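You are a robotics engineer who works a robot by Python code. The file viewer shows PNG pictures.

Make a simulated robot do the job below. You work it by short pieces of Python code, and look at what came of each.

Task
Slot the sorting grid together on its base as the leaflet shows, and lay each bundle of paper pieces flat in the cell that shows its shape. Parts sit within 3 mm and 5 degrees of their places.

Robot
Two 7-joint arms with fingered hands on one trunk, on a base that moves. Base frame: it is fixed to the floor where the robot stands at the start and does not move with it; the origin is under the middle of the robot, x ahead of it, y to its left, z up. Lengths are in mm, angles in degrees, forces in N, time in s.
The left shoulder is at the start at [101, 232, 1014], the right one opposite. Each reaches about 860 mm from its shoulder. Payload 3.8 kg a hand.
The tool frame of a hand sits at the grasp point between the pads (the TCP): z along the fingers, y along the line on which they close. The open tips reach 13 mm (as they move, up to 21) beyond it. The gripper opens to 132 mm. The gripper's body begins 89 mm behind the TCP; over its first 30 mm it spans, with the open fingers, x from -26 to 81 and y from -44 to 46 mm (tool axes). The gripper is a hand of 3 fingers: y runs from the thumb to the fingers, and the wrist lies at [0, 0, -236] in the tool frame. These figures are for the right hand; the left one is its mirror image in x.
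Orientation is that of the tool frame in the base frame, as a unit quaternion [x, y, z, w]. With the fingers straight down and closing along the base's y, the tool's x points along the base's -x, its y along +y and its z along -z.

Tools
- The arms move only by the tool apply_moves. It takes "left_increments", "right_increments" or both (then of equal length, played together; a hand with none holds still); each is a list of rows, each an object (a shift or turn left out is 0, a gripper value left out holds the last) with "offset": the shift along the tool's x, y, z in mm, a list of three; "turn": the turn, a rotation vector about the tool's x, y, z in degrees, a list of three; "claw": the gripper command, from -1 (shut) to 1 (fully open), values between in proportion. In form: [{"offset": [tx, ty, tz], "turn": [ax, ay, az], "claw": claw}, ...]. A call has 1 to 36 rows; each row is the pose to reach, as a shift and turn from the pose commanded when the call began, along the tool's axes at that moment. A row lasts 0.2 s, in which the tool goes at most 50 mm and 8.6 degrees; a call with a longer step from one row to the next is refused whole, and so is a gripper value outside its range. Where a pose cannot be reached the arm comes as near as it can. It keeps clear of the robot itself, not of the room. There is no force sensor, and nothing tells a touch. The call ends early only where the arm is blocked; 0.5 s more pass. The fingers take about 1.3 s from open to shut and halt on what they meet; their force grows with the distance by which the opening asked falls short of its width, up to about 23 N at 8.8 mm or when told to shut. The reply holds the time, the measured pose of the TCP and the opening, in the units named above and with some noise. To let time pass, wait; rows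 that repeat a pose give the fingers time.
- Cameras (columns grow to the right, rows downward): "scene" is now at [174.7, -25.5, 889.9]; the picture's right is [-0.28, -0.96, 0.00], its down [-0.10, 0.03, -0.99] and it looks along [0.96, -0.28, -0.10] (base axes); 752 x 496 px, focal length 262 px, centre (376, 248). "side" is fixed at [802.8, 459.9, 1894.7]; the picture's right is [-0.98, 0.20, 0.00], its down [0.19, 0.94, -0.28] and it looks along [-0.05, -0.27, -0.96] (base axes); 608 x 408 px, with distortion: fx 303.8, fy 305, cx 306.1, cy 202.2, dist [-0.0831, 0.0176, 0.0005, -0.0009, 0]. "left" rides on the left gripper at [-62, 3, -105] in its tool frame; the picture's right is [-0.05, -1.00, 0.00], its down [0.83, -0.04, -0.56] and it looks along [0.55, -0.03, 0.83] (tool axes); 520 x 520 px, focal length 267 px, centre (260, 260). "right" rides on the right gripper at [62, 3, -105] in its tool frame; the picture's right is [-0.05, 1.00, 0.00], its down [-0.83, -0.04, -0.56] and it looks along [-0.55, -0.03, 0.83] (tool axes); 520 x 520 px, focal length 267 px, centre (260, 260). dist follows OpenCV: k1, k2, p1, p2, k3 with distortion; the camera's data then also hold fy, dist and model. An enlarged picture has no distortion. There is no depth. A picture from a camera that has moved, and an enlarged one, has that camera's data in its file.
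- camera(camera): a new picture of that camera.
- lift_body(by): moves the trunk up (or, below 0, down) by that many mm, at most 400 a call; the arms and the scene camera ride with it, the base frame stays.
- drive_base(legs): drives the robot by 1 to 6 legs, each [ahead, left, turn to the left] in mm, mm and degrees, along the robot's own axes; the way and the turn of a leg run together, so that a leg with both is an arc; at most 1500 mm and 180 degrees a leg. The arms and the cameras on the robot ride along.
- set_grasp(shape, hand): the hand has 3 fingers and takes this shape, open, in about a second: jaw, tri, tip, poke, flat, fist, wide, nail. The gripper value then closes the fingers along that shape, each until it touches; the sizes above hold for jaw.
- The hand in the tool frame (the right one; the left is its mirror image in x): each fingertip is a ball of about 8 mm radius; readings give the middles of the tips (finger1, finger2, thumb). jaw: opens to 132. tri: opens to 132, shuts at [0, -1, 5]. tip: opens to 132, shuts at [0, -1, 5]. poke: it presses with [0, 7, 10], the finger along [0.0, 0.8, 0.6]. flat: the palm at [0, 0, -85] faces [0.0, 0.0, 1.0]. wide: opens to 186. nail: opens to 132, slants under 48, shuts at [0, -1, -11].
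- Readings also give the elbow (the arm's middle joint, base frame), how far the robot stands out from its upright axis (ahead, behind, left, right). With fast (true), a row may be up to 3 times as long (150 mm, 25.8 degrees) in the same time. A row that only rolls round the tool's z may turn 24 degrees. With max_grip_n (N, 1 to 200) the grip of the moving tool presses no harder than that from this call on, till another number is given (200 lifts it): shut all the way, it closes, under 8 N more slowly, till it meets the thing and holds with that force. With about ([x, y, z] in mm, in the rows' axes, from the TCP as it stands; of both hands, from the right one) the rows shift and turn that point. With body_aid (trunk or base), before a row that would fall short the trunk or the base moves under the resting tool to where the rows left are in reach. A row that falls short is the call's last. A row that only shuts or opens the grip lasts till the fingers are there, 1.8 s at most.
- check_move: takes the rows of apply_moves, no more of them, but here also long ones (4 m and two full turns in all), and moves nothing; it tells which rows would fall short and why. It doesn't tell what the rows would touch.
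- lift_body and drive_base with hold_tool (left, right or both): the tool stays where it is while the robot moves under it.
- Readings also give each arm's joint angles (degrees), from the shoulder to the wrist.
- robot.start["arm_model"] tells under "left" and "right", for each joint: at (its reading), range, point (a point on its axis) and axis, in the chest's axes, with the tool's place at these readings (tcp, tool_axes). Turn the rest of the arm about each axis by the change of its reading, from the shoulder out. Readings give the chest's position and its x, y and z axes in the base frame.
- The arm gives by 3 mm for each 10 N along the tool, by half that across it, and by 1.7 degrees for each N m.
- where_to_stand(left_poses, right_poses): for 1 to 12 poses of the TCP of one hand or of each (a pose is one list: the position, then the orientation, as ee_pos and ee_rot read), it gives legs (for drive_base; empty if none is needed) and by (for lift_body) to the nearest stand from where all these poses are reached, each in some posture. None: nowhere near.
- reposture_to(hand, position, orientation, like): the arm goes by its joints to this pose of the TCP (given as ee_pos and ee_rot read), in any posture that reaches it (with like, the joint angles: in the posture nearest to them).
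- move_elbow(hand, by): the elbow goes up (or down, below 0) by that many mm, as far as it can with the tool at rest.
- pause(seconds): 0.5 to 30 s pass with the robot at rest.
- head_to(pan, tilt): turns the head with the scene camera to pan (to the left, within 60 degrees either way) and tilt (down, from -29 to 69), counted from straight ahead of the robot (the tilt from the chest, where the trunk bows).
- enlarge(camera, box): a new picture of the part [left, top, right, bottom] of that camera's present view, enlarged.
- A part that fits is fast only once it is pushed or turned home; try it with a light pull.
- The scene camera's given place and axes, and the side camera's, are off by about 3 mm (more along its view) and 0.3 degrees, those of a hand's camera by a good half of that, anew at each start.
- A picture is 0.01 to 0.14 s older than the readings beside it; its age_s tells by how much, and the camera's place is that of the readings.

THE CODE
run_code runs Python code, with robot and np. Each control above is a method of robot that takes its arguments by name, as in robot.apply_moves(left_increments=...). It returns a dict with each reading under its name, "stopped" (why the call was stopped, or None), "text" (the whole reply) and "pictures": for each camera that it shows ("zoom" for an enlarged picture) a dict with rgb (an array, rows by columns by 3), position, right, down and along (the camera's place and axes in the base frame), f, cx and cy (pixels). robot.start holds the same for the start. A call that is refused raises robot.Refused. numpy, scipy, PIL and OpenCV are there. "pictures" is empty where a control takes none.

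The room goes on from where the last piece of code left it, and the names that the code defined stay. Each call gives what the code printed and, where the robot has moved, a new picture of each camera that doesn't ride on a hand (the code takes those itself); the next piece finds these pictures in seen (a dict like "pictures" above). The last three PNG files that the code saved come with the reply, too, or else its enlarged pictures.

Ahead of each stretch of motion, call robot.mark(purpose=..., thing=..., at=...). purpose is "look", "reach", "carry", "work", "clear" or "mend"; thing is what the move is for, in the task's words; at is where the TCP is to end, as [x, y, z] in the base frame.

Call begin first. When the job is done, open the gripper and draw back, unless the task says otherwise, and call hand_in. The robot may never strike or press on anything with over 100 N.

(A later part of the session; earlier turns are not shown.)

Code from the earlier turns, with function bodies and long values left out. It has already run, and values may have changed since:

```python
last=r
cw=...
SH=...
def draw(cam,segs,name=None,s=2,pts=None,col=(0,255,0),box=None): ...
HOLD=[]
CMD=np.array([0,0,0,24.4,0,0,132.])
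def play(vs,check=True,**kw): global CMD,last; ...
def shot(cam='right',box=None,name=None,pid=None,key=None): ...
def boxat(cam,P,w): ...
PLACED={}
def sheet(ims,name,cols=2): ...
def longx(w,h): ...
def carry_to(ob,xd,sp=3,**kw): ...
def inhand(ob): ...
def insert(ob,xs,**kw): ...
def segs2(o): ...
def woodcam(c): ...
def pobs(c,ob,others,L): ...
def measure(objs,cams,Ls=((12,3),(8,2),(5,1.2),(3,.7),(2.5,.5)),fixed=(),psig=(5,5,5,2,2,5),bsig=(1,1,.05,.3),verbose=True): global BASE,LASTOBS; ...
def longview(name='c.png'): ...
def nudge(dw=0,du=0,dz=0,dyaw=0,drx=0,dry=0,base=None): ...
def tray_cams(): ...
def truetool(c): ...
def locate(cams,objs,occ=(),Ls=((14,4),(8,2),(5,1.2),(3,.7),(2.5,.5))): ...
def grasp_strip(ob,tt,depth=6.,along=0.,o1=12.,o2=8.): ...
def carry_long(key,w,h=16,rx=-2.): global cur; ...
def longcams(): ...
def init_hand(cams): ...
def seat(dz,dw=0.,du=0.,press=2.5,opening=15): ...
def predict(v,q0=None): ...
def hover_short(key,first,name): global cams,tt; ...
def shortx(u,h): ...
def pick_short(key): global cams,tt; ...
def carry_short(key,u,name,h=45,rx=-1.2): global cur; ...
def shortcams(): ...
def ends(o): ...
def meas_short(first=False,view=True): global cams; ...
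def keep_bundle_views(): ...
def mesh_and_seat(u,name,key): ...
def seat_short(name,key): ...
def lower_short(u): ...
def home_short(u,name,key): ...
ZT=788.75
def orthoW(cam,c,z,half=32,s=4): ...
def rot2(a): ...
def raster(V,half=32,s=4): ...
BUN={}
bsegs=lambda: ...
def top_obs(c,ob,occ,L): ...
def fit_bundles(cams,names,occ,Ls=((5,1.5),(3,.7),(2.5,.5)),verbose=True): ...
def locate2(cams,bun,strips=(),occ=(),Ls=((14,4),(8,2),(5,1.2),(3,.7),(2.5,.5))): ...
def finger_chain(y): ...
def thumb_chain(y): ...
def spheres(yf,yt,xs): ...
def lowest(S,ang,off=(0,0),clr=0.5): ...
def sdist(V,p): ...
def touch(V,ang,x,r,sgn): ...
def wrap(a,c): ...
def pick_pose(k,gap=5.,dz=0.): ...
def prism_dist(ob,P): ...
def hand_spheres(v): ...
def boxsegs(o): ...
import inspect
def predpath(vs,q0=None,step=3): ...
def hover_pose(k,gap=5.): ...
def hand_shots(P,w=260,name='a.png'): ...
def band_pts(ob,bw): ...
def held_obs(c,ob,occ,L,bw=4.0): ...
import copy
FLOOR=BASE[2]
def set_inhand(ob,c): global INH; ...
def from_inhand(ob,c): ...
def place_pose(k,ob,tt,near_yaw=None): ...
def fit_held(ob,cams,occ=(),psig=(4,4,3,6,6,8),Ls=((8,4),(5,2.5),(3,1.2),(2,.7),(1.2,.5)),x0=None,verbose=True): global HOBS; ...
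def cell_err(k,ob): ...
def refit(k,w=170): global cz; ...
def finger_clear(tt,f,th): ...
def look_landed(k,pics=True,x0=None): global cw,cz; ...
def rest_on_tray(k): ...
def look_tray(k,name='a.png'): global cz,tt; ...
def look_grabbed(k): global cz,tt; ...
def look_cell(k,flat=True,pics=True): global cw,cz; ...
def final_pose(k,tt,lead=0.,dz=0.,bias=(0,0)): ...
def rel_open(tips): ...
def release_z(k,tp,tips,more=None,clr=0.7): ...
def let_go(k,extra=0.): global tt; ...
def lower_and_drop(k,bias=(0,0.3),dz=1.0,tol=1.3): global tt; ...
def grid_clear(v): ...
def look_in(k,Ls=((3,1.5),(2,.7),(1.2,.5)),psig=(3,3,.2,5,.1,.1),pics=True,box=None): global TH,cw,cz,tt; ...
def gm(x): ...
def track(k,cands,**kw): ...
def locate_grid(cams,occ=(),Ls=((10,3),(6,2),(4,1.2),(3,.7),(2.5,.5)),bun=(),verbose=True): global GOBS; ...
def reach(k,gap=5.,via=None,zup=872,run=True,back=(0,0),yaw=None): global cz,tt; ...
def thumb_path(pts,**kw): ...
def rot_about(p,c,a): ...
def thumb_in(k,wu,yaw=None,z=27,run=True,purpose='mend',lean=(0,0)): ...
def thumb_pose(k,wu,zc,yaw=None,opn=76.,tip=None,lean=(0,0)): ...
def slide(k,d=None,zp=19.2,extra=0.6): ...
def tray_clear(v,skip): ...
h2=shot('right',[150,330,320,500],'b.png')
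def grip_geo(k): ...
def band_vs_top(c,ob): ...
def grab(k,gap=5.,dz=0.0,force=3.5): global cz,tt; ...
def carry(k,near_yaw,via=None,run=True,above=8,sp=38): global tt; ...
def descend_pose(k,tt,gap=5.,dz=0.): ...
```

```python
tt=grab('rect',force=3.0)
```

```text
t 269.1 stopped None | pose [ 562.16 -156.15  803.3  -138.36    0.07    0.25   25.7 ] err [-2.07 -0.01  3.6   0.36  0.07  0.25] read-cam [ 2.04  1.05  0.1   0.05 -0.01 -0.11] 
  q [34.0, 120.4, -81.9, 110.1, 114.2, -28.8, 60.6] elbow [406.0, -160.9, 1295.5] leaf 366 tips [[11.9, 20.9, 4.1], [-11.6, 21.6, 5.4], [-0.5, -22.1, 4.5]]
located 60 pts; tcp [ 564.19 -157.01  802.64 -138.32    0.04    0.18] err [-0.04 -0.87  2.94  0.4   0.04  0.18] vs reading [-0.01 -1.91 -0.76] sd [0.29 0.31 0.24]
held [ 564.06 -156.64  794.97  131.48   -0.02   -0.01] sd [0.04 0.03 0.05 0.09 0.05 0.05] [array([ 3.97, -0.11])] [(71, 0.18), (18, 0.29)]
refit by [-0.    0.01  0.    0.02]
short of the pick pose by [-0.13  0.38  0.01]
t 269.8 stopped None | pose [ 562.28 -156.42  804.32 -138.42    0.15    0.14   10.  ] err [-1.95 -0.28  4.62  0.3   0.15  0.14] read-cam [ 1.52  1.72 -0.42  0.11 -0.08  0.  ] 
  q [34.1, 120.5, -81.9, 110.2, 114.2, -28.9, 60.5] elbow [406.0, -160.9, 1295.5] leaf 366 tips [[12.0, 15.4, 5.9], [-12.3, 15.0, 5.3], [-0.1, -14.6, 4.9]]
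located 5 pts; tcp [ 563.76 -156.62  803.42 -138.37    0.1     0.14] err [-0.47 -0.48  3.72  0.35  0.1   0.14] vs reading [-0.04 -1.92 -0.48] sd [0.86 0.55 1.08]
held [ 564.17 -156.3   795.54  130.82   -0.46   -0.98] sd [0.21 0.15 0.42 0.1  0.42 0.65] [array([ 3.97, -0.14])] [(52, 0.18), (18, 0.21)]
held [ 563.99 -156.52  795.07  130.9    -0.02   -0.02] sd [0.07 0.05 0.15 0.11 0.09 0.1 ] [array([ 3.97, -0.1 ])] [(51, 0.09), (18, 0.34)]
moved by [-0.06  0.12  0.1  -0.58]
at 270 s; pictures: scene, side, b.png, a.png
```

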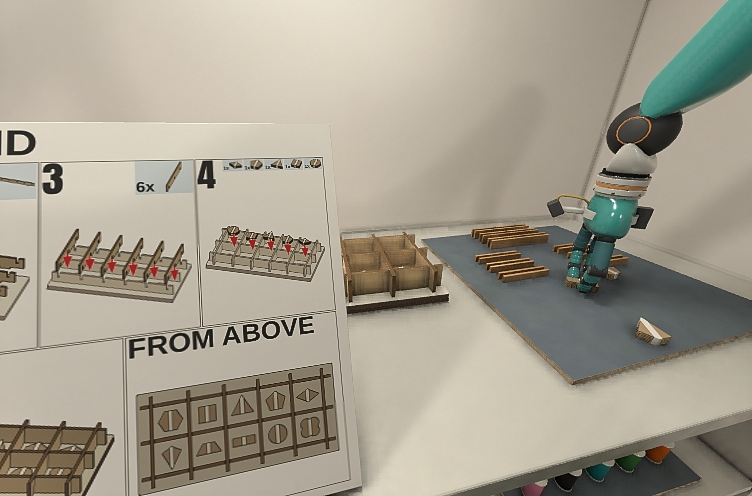

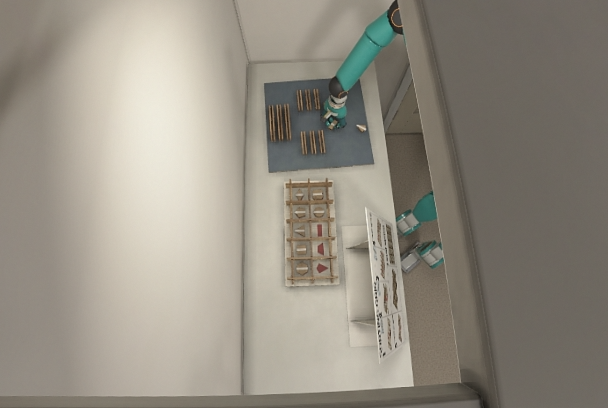

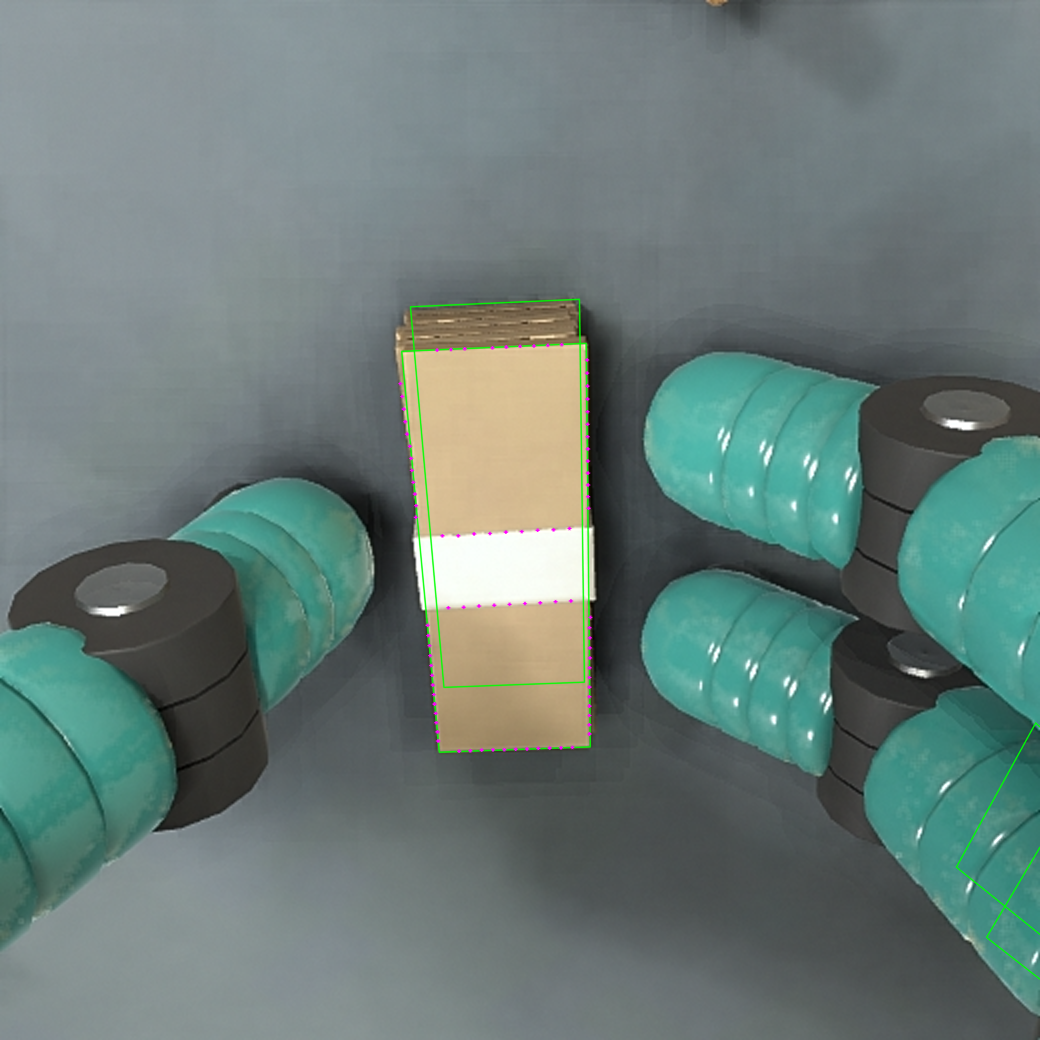

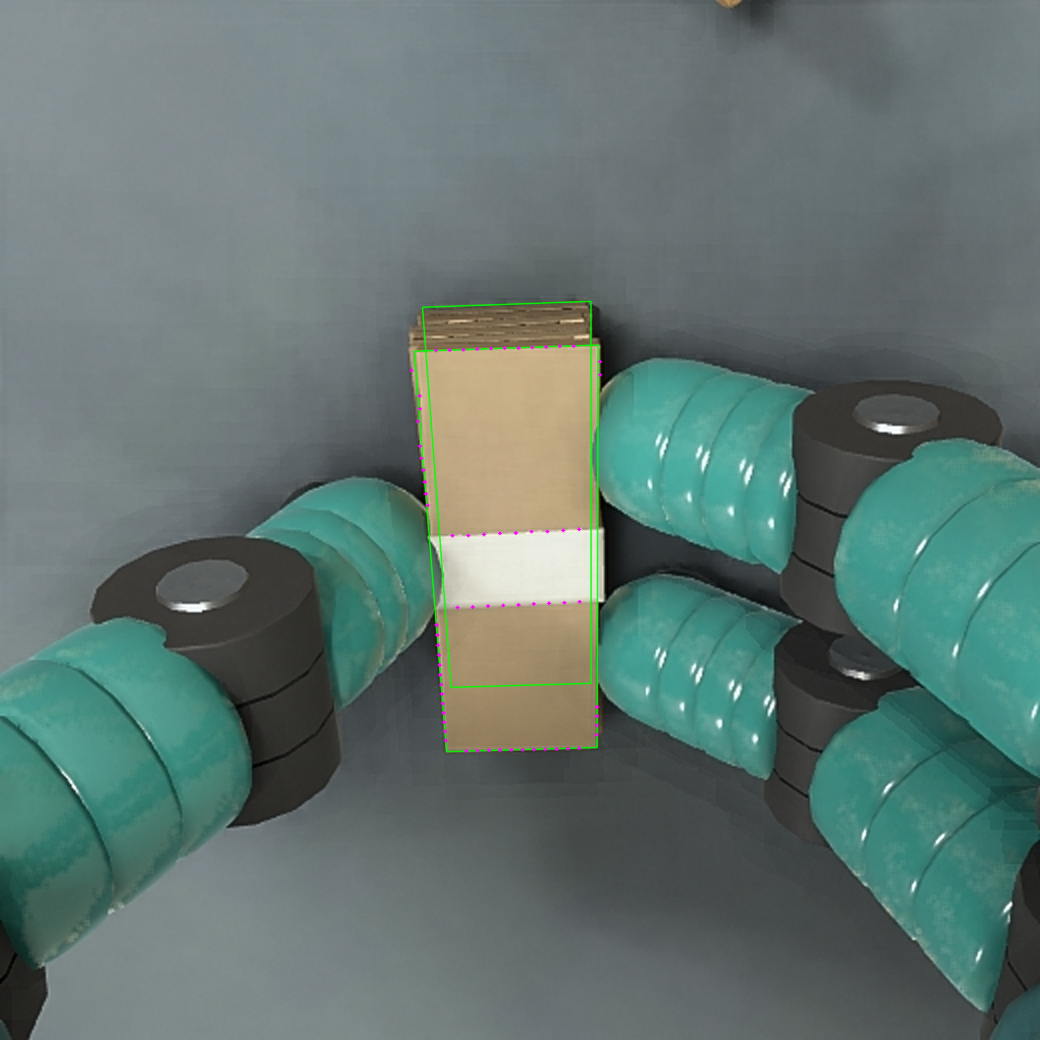

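```python
tt=carry('rect',-99)
```

```text
[708.57 261.26 803.42 -98.62   0.1    0.14] release tcp z 844.6 bottom over floor 31.5
17 rows
least height over the walls 18.1
t 273.7 stopped None | pose [708.6  261.98 852.61 -98.52  -0.08   0.05  12.1 ] err [-0.27 -0.18  2.    0.1  -0.08  0.05] read-cam [ 1.    0.72  0.19  0.01 -0.   -0.13] 
  q [67.3, 62.8, -54.7, 95.9, 78.7, -88.3, 78.5] elbow [578.6, -6.2, 1101.3] leaf 122 tips [[11.4, 15.2, 4.8], [-12.3, 15.0, 5.3], [0.0, -15.3, 3.6]]
grid pts [73, 966] tcp [709.52 261.32 852.59 -98.51   0.06  -0.05] err [ 0.65 -0.84  1.98  0.11  0.06 -0.05] vs reading [-0.08 -1.38 -0.21] sd [0.22 0.18 0.09]
rigid    [ 0.93  0.19 39.44  0.11  0.17  0.03]
free     [ 0.85  0.17 37.12 -0.15  1.39 -3.7 ]
held [710.05 262.35 843.54 170.62  -0.11  -0.07] sd [0.03 0.07 0.12 0.12 0.09 0.1 ] [array([ 4.01, -0.12])] [(36, 0.66), (17, 0.71)]
measured [ 1.2   1.07 38.74 -0.02 -0.11 -0.07]
at 274 s; pictures: scene, side, a.png, b.png
```

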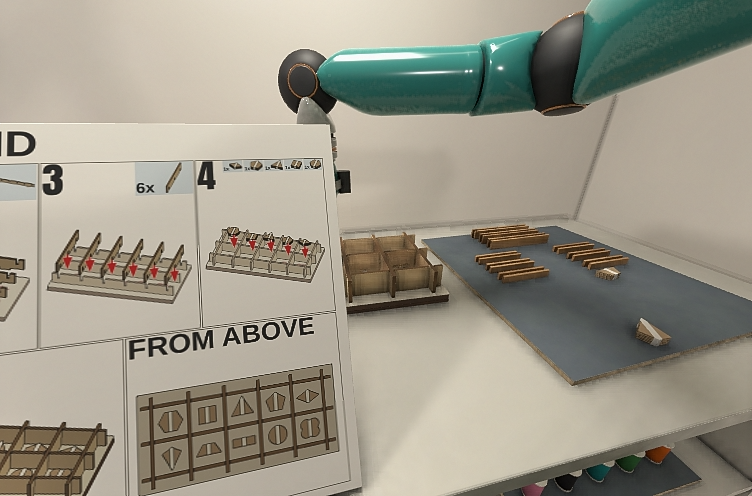

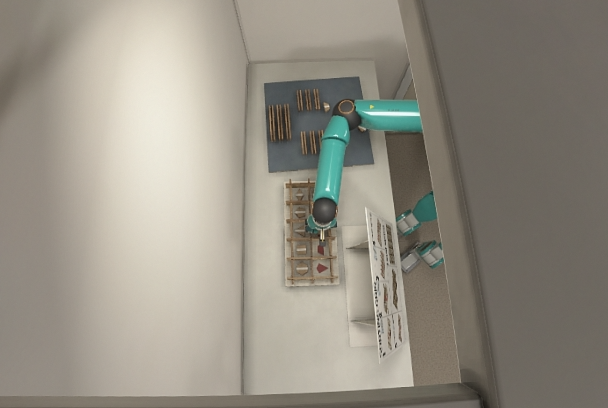

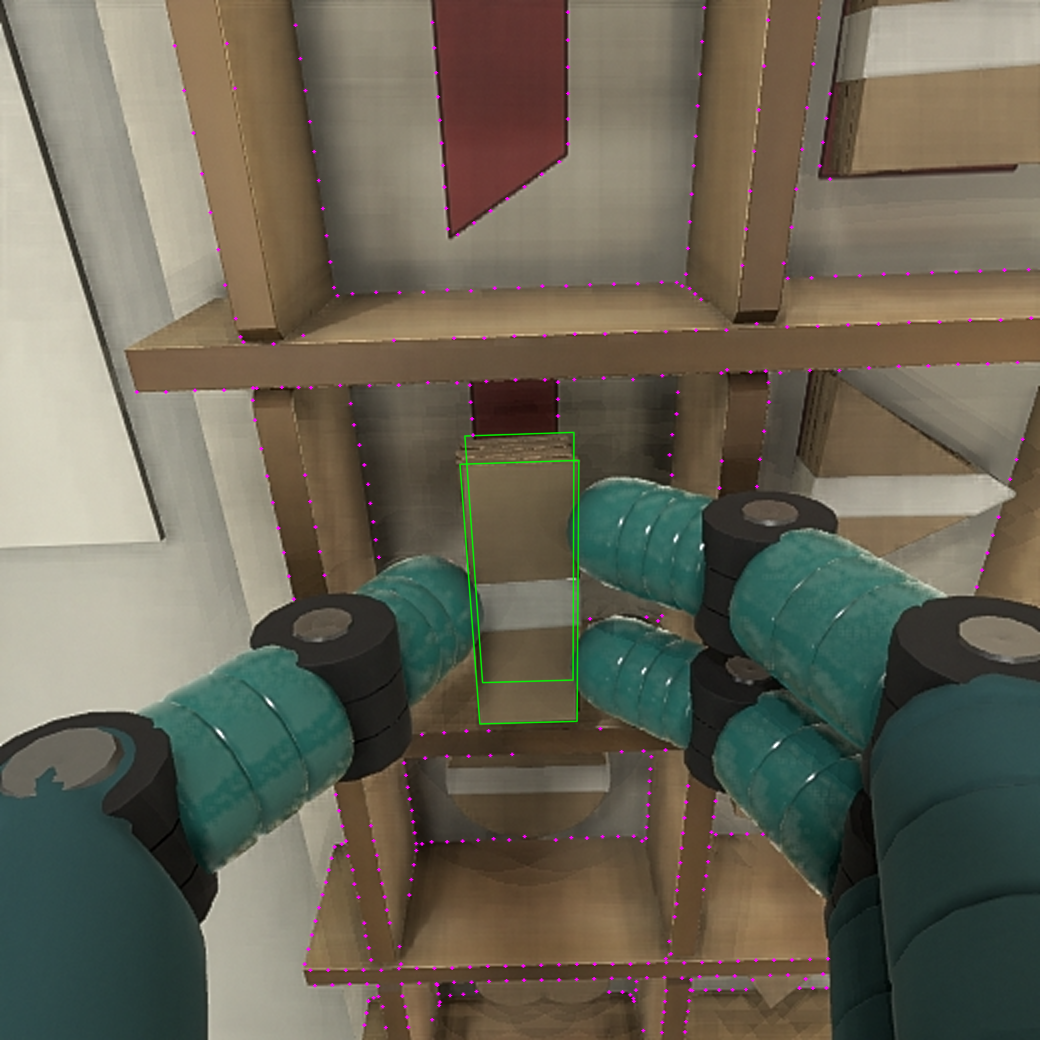

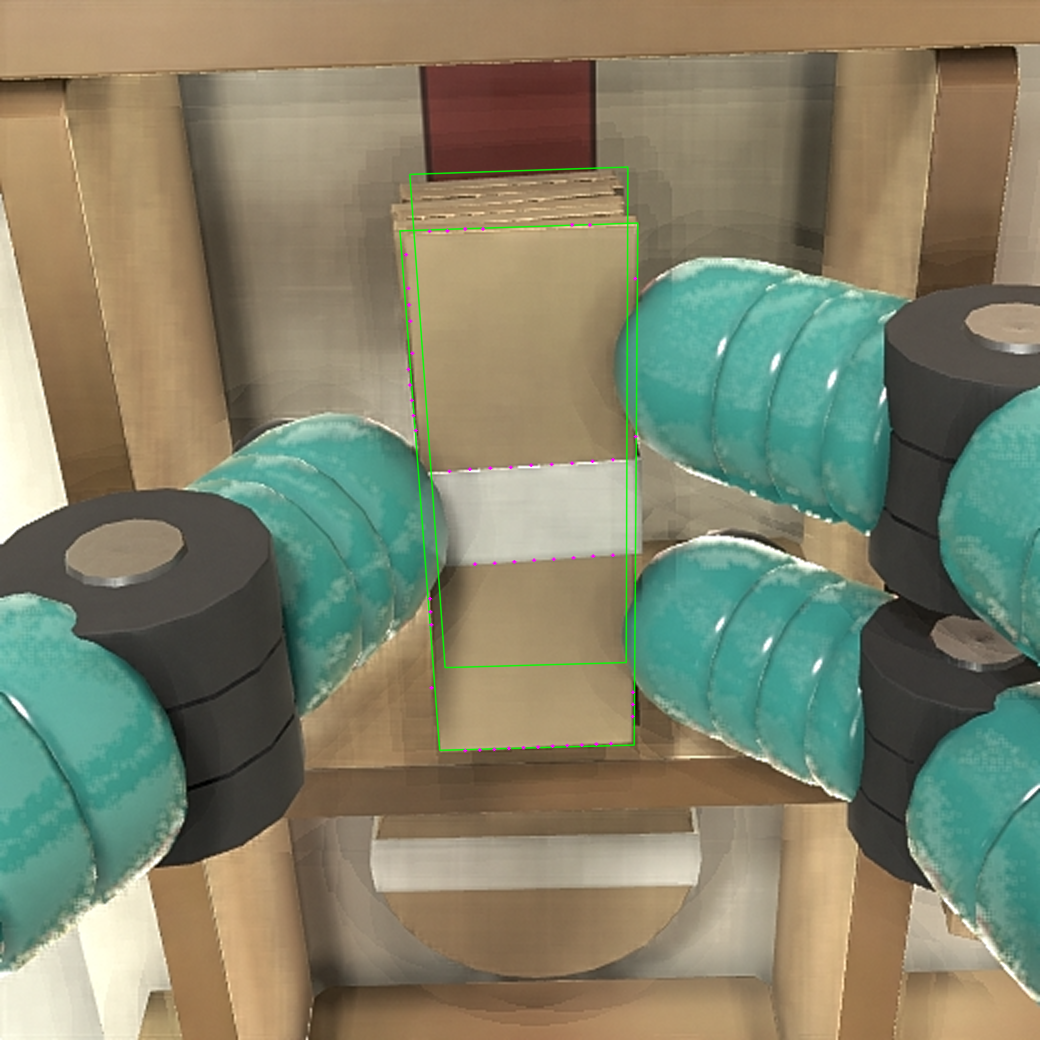

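```python
k='rect'; v1=nudge(-0.45,-0.2,-4.5); v2=nudge(-0.45,-0.2,-7.0)
w=rel_open(last['right_fingertips']); t2=tt.copy(); t2[:3]+=v2[:3]-CMD[:3]; print(w,finger_clear(t2,(w+1)/2+8,(w+1)/2+9))
r=play([v1,v2]); tt[:3]=t2[:3]; BUN[k].x[:3]+=[-0.8,-1.0,-8.6]
let_go('rect')
```

```text
21.4 [1.3, 1.1, 2.1]
t 274.4 stopped None | pose [708.44 261.62 846.58 -98.53  -0.1    0.08  12.1 ] err [ 0.04 -0.41  2.98  0.09 -0.1   0.08] read-cam [ 0.46  0.58 -0.18  0.02 -0.06 -0.07] 
  q [66.8, 62.5, -54.9, 95.7, 78.1, -87.6, 78.5] elbow [580.9, -5.5, 1100.3] leaf 120 tips [[11.4, 15.2, 4.8], [-12.3, 15.0, 5.3], [0.0, -15.3, 3.6]]
t 275.4 stopped None | pose [708.44 261.51 846.69 -98.54  -0.11   0.07  22.  ] err [ 0.04 -0.52  3.08  0.09 -0.11  0.07] read-cam [ 0.46  0.59 -0.19  0.03 -0.05 -0.06] 
  q [66.8, 62.5, -54.9, 95.7, 78.1, -87.6, 78.5] elbow [582.1, -6.6, 1099.2] leaf 120 tips [[11.4, 18.8, 5.0], [-11.6, 19.3, 6.2], [0.4, -20.0, 4.6]]
grid pts [67, 880] tcp [708.97 261.5  845.87 -98.47  -0.03   0.01] err [ 0.58 -0.53  2.26  0.15 -0.03  0.01] vs reading [ 0.07 -0.6  -0.63] sd [0.23 0.18 0.09]
held [709.79 262.07 804.72 171.05  -0.04  -0.03] sd [0.03 0.07 0.15 0.1  0.09 0.1 ] [array([ 3.98, -0.08])] [(72, 0.47), (18, 0.5)]
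LANDED rect [ 0.99  0.75 -0.08  0.41 -0.04 -0.03]
drift in tool x,y, yaw [0.82 0.45 0.43] [[11.4, 15.2, 4.8], [-12.3, 15.0, 5.3], [0.0, -15.3, 3.6]] -> [[11.4, 18.8, 5.0], [-11.6, 19.3, 6.2], [0.4, -20.0, 4.6]]
at 275 s; pictures: scene, side, a.png, b.png
```

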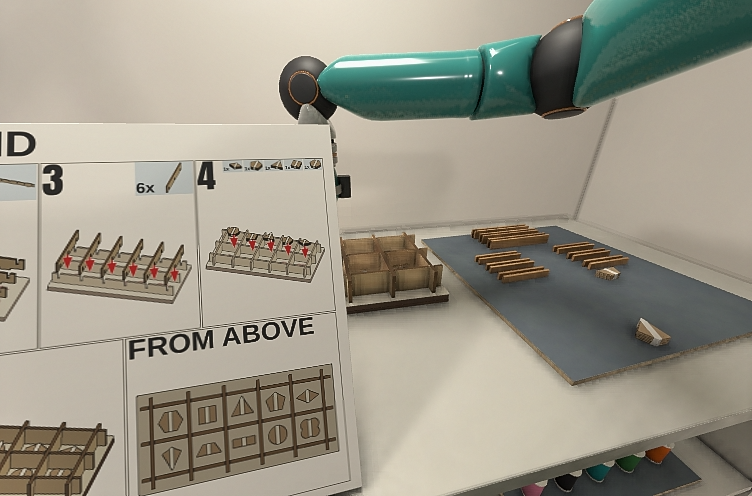

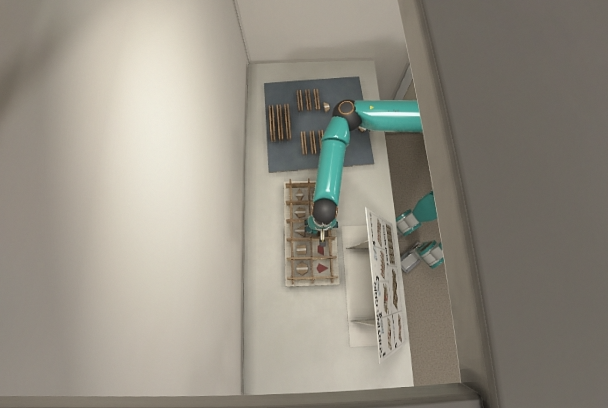

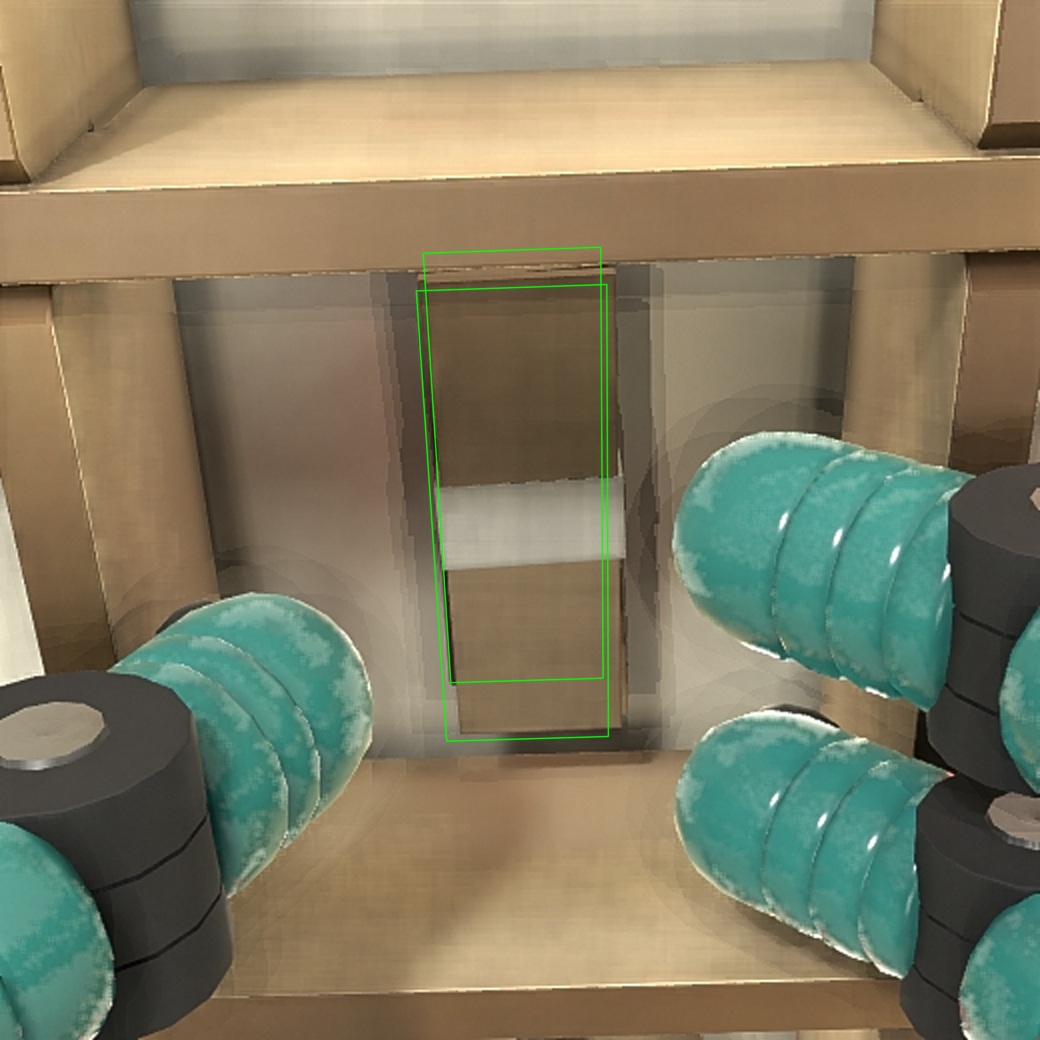

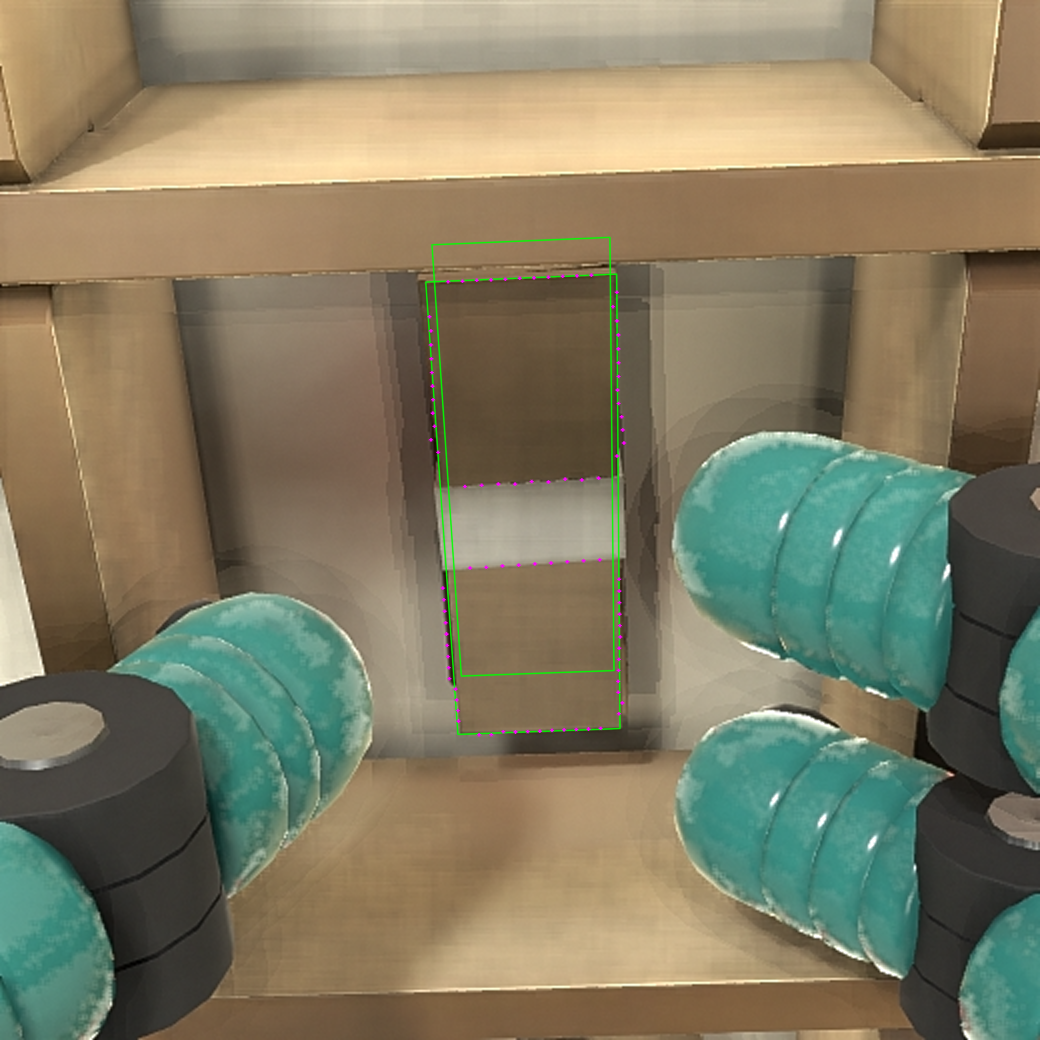

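```python
def recheck(k,E,name=None,w=140,Ls=((3,1.5),(2,.7),(1.2,.5))):
    o2=copy.deepcopy(BUN[k]); cd=shot('right',boxat('right',o2.x[:3]+[0,0,6],w)); cd.extra=E
    o2.x[2]=FLOOR+6; fit_held(o2,[cd],occ=list(PLACED.values()),psig=(3,3,.1,5,.1,.1),Ls=Ls,verbose=False); print(k,cell_err(k,o2)[[0,1,3]],'pts',len(HOBS[0]))
    try: print('   band against top sheet',band_vs_top(cd,o2))
    except Exception as e: pass
    return draw(cd,o2.segs(),name,s=1,pts=HOBS[0]),o2
ims=[recheck(j,cw.extra)[0] for j in ['square','triangle','circle']]; sheet(ims,'a.png')
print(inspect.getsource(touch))
for ang in range(0,360,3):
  best=None
  for lat in np.arange(-6,6.1,.5):
    try: a=touch(SH['kite'],ang,12+lat,8,1); c=touch(SH['kite'],ang,-12+lat,8,1); b=touch(SH['kite'],ang,lat,9,-1)
    except Exception: continue
    if a is None or c is None or b is None: continue
    if best is None or abs(a[0]-c[0])<best[0]: best=(abs(a[0]-c[0]),lat,a,c,b)
  if best and best[0]<0.8 and 0<=ang<=180: print(ang,best)
```

```text
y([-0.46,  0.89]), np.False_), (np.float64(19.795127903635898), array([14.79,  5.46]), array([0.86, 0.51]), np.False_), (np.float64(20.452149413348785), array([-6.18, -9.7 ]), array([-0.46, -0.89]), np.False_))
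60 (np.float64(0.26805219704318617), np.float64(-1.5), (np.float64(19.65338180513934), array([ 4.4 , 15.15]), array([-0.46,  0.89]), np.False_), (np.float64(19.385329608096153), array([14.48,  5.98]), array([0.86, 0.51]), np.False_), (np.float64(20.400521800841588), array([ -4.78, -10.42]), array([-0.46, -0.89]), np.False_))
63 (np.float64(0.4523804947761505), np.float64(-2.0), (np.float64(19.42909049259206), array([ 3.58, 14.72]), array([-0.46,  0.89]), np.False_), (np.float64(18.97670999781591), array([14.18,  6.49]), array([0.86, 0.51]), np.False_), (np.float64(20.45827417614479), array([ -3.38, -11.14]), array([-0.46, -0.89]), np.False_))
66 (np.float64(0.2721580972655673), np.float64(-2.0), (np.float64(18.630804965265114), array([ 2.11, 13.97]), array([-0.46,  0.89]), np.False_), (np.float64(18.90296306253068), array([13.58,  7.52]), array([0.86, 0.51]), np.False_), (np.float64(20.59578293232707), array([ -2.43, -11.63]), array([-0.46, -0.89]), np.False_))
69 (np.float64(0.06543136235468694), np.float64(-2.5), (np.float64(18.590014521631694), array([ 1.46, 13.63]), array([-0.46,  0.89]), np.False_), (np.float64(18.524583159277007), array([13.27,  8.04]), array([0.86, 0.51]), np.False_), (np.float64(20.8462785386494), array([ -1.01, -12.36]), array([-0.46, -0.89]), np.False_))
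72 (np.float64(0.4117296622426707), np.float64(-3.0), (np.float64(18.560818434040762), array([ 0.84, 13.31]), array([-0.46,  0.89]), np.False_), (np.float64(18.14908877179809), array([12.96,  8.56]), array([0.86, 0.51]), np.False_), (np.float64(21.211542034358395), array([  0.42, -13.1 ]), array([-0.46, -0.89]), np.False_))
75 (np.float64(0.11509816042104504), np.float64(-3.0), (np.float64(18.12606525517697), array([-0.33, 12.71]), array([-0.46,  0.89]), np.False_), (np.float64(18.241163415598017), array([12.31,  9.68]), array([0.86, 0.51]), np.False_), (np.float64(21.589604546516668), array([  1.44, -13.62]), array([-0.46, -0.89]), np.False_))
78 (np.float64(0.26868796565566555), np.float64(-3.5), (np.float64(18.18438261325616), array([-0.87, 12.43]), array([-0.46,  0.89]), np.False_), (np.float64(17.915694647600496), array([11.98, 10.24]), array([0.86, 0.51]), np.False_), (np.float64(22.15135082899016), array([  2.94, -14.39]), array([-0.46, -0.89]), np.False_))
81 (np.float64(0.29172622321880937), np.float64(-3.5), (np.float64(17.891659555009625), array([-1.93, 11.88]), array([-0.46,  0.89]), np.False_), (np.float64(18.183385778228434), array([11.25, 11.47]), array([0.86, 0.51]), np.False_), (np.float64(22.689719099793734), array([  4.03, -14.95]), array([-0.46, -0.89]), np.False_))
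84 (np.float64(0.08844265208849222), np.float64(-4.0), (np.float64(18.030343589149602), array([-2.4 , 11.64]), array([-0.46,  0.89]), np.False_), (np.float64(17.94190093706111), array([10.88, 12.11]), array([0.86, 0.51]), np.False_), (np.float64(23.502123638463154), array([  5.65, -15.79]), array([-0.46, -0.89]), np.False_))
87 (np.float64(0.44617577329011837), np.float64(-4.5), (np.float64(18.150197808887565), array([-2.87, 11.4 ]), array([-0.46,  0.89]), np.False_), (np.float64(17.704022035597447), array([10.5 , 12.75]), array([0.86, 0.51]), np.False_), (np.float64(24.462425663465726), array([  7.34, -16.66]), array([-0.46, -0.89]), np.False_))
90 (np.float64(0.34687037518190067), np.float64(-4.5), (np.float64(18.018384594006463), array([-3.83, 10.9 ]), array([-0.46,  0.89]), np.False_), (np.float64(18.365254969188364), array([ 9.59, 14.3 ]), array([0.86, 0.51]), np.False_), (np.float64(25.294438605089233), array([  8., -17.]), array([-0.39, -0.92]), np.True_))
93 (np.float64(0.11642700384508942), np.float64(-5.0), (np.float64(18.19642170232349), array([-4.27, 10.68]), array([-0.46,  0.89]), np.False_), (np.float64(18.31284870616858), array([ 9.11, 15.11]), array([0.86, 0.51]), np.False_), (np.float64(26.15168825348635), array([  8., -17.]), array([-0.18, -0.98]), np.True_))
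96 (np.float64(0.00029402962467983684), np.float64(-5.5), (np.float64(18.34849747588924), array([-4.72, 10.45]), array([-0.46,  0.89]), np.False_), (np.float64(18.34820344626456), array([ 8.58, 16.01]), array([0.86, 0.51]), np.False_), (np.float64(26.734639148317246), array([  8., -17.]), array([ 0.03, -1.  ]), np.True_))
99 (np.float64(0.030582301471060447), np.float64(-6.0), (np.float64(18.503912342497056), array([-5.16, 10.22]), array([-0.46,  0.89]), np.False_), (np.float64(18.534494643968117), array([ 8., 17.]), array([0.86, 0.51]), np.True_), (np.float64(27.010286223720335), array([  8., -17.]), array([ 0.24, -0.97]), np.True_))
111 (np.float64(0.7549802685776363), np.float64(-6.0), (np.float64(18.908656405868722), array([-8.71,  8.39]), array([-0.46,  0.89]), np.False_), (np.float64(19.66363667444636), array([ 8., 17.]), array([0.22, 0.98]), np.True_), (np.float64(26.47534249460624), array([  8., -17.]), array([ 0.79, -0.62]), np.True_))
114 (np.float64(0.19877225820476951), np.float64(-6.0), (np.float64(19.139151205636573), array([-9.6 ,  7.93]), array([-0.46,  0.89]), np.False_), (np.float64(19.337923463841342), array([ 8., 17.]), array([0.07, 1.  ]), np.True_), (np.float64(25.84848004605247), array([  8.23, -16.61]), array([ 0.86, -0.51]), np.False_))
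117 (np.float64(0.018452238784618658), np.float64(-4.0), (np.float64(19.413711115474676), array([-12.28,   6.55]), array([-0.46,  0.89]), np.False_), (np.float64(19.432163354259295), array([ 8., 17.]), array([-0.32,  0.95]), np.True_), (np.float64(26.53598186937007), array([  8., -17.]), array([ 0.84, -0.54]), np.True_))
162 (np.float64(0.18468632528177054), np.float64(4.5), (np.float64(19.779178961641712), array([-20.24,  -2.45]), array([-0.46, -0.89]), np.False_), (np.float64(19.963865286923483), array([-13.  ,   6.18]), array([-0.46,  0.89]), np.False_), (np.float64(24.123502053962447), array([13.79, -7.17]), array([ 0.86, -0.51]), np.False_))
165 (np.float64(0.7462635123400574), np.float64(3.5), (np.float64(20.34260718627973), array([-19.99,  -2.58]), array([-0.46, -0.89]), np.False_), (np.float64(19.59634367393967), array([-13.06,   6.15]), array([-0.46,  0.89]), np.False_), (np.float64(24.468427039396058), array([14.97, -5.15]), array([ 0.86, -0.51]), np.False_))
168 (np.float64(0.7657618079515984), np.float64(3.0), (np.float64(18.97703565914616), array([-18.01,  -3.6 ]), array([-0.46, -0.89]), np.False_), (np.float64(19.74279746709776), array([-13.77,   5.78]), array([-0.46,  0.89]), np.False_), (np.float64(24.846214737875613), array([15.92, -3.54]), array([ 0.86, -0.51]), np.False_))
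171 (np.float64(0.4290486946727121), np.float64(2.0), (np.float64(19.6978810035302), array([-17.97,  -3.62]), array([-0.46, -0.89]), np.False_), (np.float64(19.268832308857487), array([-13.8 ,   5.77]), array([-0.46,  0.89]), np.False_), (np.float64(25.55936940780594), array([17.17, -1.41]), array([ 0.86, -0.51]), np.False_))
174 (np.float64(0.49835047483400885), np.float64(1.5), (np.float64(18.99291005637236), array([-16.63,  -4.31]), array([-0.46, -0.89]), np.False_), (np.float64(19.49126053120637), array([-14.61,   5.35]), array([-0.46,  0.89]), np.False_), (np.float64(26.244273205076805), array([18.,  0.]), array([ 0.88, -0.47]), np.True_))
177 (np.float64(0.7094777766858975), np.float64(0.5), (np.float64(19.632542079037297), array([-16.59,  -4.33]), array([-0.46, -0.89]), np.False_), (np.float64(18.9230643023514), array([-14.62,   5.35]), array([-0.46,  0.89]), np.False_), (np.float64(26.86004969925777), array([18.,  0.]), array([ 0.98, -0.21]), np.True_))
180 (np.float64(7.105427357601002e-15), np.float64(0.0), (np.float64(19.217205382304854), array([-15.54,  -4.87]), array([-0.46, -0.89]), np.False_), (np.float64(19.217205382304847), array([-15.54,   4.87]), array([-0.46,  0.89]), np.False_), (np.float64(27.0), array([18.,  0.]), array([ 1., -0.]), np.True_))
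at 275 s; pictures: a.png
```

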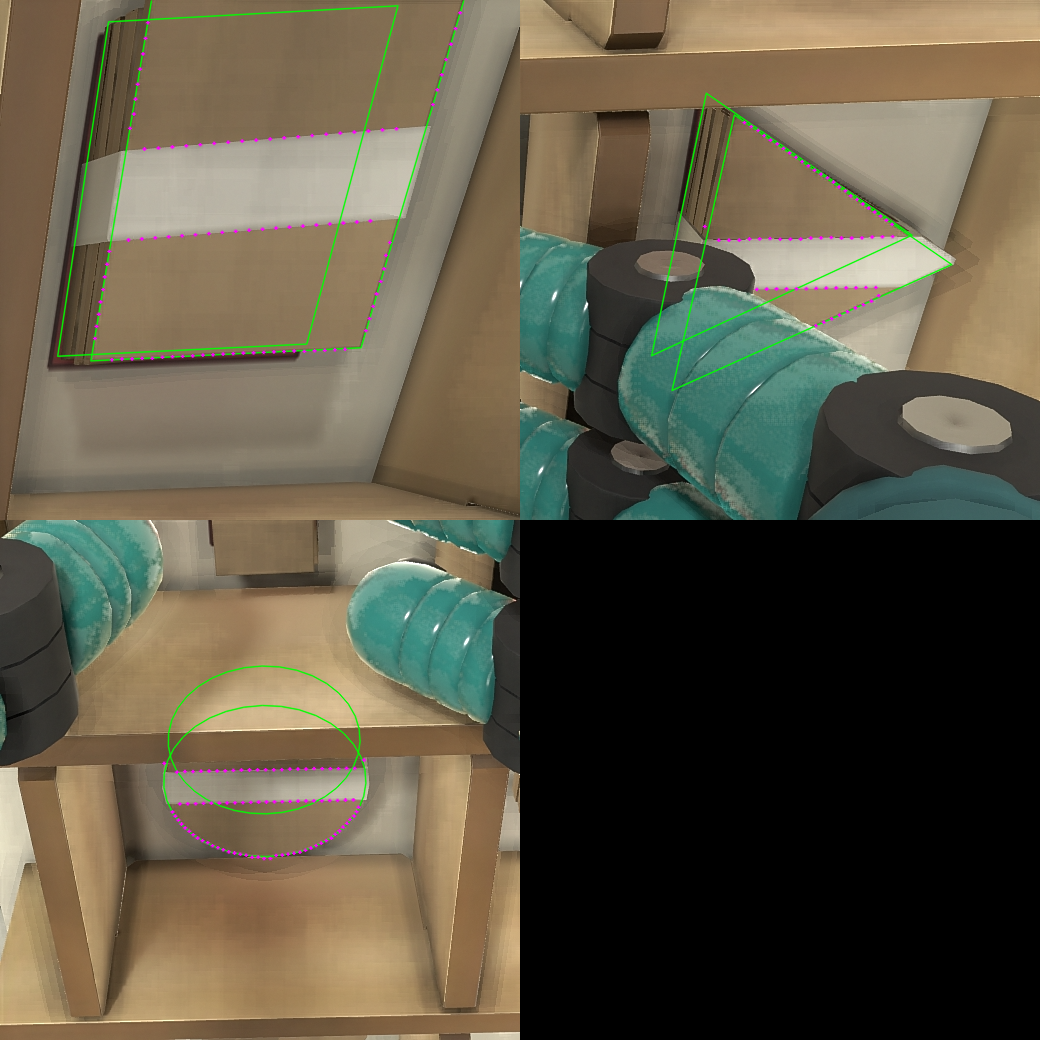

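```python
ims=[recheck(j,cw.extra)[0] for j in ['square','triangle','circle']]
for ang in range(0,76,4):
  best=None
  for lat in np.arange(-6,6.1,.25):
    a=touch(SH['kite'],ang,12+lat,8,1); c=touch(SH['kite'],ang,-12+lat,8,1); b=touch(SH['kite'],ang,lat,9,-1)
    if a is None or c is None or b is None: continue
    if best is None or abs(a[0]-c[0])<best[0]: best=(abs(a[0]-c[0]),lat,a,c,b)
  d,lat,a,c,b=best; na=lambda n,s=0:round(float(wrap(np.degrees(np.arctan2(n[1],n[0]))-ang-s,0)))
  print(ang,'lat',lat,'f',round(float(a[0]),1),round(float(c[0]),1),'th',round(float(b[0]),1),'normals',na(a[2]),na(c[2]),na(b[2],180),'pts',a[1].round(1),c[1].round(1),b[1].round(1))
```

```text
square [0.65 1.29 0.49] pts 93
   band against top sheet [(np.float64(1.43), np.float64(-4.02)), (np.float64(1.39), np.float64(3.95))]
triangle [ 0.27  0.56 -2.14] pts 67
   band against top sheet [(np.float64(1.41), np.float64(-3.84)), (np.float64(1.61), np.float64(4.1))]
circle [ 0.05  0.81 -0.29] pts 88
   band against top sheet [(np.float64(0.16), np.float64(-4.1)), (np.float64(0.36), np.float64(4.01))]
0 lat 0.0 f 20.2 20.2 th 34.0 normals 30 -30 0 pts [13.3  7.9] [13.3 -7.9] [-25.   0.]
4 lat 0.0 f 20.3 20.3 th 33.8 normals 26 -34 11 pts [12.5  9.3] [14.2 -6.5] [-25.   0.]
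8 lat 0.0 f 20.5 20.5 th 33.1 normals 22 -38 23 pts [11.7 10.7] [15.1 -5. ] [-25.   0.]
12 lat 0.0 f 20.8 20.9 th 31.8 normals 18 -42 35 pts [10.9 12. ] [16.  -3.3] [-25.   0.]
16 lat -0.25 f 21.3 21.3 th 29.6 normals 14 -46 47 pts [10.3 13.1] [16.9 -1.9] [-24.3  -0.4]
20 lat -0.5 f 21.8 21.8 th 27.4 normals 10 -50 43 pts [ 9.6 14.2] [17.9 -0.2] [-21.4  -1.8]
24 lat -0.75 f 22.4 22.3 th 25.6 normals 6 -43 39 pts [ 9.  15.3] [18.  0.] [-19.   -3.1]
28 lat 0.0 f 23.0 23.1 th 24.9 normals 5 -26 35 pts [ 8. 17.] [18.  0.] [-17.9  -3.7]
32 lat 1.25 f 23.2 23.2 th 24.5 normals 23 -9 31 pts [ 8. 17.] [18.  0.] [-17.4  -3.9]
36 lat 2.0 f 22.8 22.7 th 23.9 normals 38 -6 27 pts [ 8. 17.] [17.3  1.2] [-16.4  -4.4]
40 lat 2.0 f 22.2 22.2 th 23.0 normals 50 -10 23 pts [ 8. 17.] [16.5  2.5] [-14.8  -5.3]
44 lat 1.5 f 21.8 21.7 th 22.1 normals 58 -14 19 pts [ 8. 17.] [16.   3.4] [-12.8  -6.3]
48 lat 0.75 f 21.2 21.1 th 21.3 normals 66 -18 15 pts [ 8. 17.] [15.6  4.1] [-10.7  -7.4]
52 lat 0.0 f 20.5 20.6 th 20.8 normals 65 -22 11 pts [ 6.8 16.4] [15.2  4.7] [-8.7 -8.4]
56 lat -0.75 f 20.0 20.0 th 20.5 normals 61 -26 7 pts [ 5.5 15.7] [14.8  5.4] [-6.7 -9.4]
60 lat -1.25 f 19.3 19.5 th 20.4 normals 57 -30 3 pts [ 4.  14.9] [14.3  6.2] [ -5.  -10.3]
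64 lat -2.0 f 19.1 19.0 th 20.5 normals 53 -34 -1 pts [ 3.1 14.5] [14.   6.8] [ -3.1 -11.3]
68 lat -2.25 f 18.5 18.7 th 20.7 normals 49 -38 -5 pts [ 1.6 13.7] [13.3  8. ] [ -1.6 -12.1]
72 lat -2.75 f 18.3 18.4 th 21.2 normals 45 -42 -9 pts [ 0.5 13.2] [12.8  8.8] [  0.2 -13. ]
at 275 s; pictures: 1113_zoom.png, 1115_zoom.png, 1117_zoom.png
```

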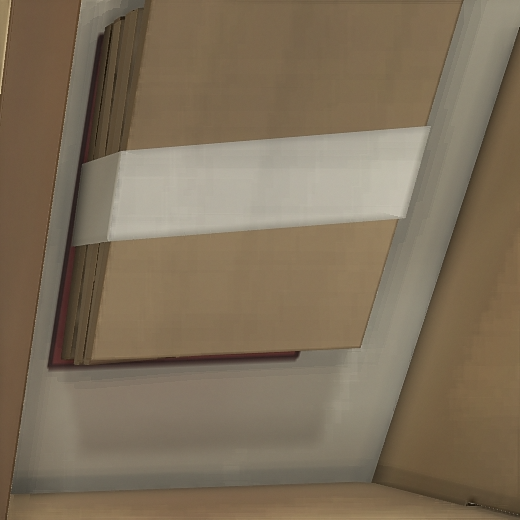

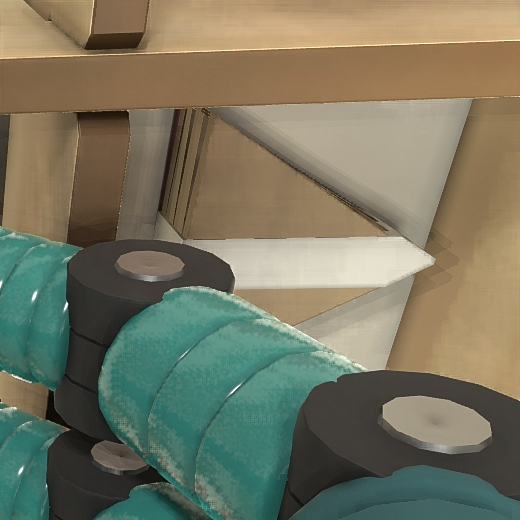

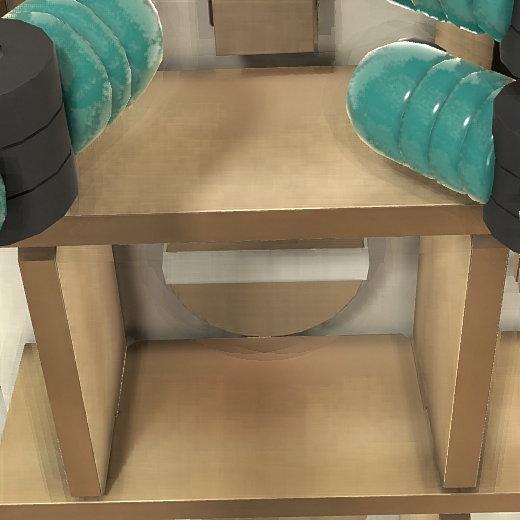

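```python
st=shot('scene',[560,235,660,301],'b.png')
h3=shot('right',[230,330,330,430]); h3.extra=cw.extra
ob=BUN['trapezoid']; print(ob.x,[np.round(o.x,1).tolist() for o in HOLD if np.linalg.norm(o.x[:2]-ob.x[:2])<80])
# rail's near top edge from the picture taken after the slip (h2)
for px in [(621,741),(647,853)]:
    p=h2.onz(np.array(px,float)/2,ZT+13); R,t=ob.RT(); print(((p-t)@R).round(1))
def prof_clear(opn,yc,hc,rail=29.):
    ch=finger_chain(opn/2+8); T=ch[2]; D=ch[1]; a=(D-T)/np.linalg.norm(D-T); a=np.array([a[0],-a[1]])  # up the finger, (y,height)
    c=np.array([yc,hc]); nrm=np.array([a[1],-a[0]])
    def dseg(p,A,B): t=np.clip((p-A)@(B-A)/((B-A)@(B-A)),0,1); return np.linalg.norm(p-A-t*(B-A))
    rl=[np.array([rail,z]) for z in np.linspace(0,13,14)]+[np.array([rail+x,13.]) for x in range(1,18)]
    d_r=min(min(dseg(p,c,c+a*21.7)-8,dseg(p,c+nrm*8.5-a*5.5,c+nrm*8.5+a*8)-0.8) for p in rl)
    d_b=np.hypot(yc-10,max(hc-12,0))-8
    return round(float(np.degrees(np.arctan2(a[0],a[1]))),0),round(float(d_r),1),round(float(d_b),1)
for opn in (30,50,70,90):
    for hc in (14.5,16,17.5):
        b=max([(min(prof_clear(opn,y,hc)[1:]),y) for y in np.arange(15,23,.25)]); print(opn,hc,'y',b[1],prof_clear(opn,b[1],hc))
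print([ (y,prof_clear(30,y,8.9)) for y in (16,14,12,10)])
```

```text
[ 570.29 -244.19  795.    177.11    0.      0.  ] [[603.2, -288.3, 790.5, -6.6, 0.0, 0.0]]
[-30.9  -8.2   6.7]
[-27.   57.7   6.7]
30 14.5 y 17.5 (46.0, -0.2, -0.1)
30 16 y 17.75 (46.0, 0.7, 0.7)
30 17.5 y 18.0 (46.0, 1.6, 1.7)
50 14.5 y 17.75 (41.0, 0.2, 0.1)
50 16 y 18.0 (41.0, 1.0, 0.9)
50 17.5 y 18.25 (41.0, 1.8, 1.9)
70 14.5 y 18.25 (33.0, 0.5, 0.6)
70 16 y 18.25 (33.0, 1.3, 1.2)
70 17.5 y 18.5 (33.0, 2.0, 2.1)
90 14.5 y 18.5 (23.0, 0.9, 0.9)
90 16 y 18.5 (23.0, 1.5, 1.4)
90 17.5 y 18.5 (23.0, 2.1, 2.1)
[(16, (46.0, -1.9, -2.0)), (14, (46.0, -0.5, -4.0)), (12, (46.0, 0.9, -6.0)), (10, (46.0, 2.2, -8.0))]
at 275 s; pictures: b.png
```

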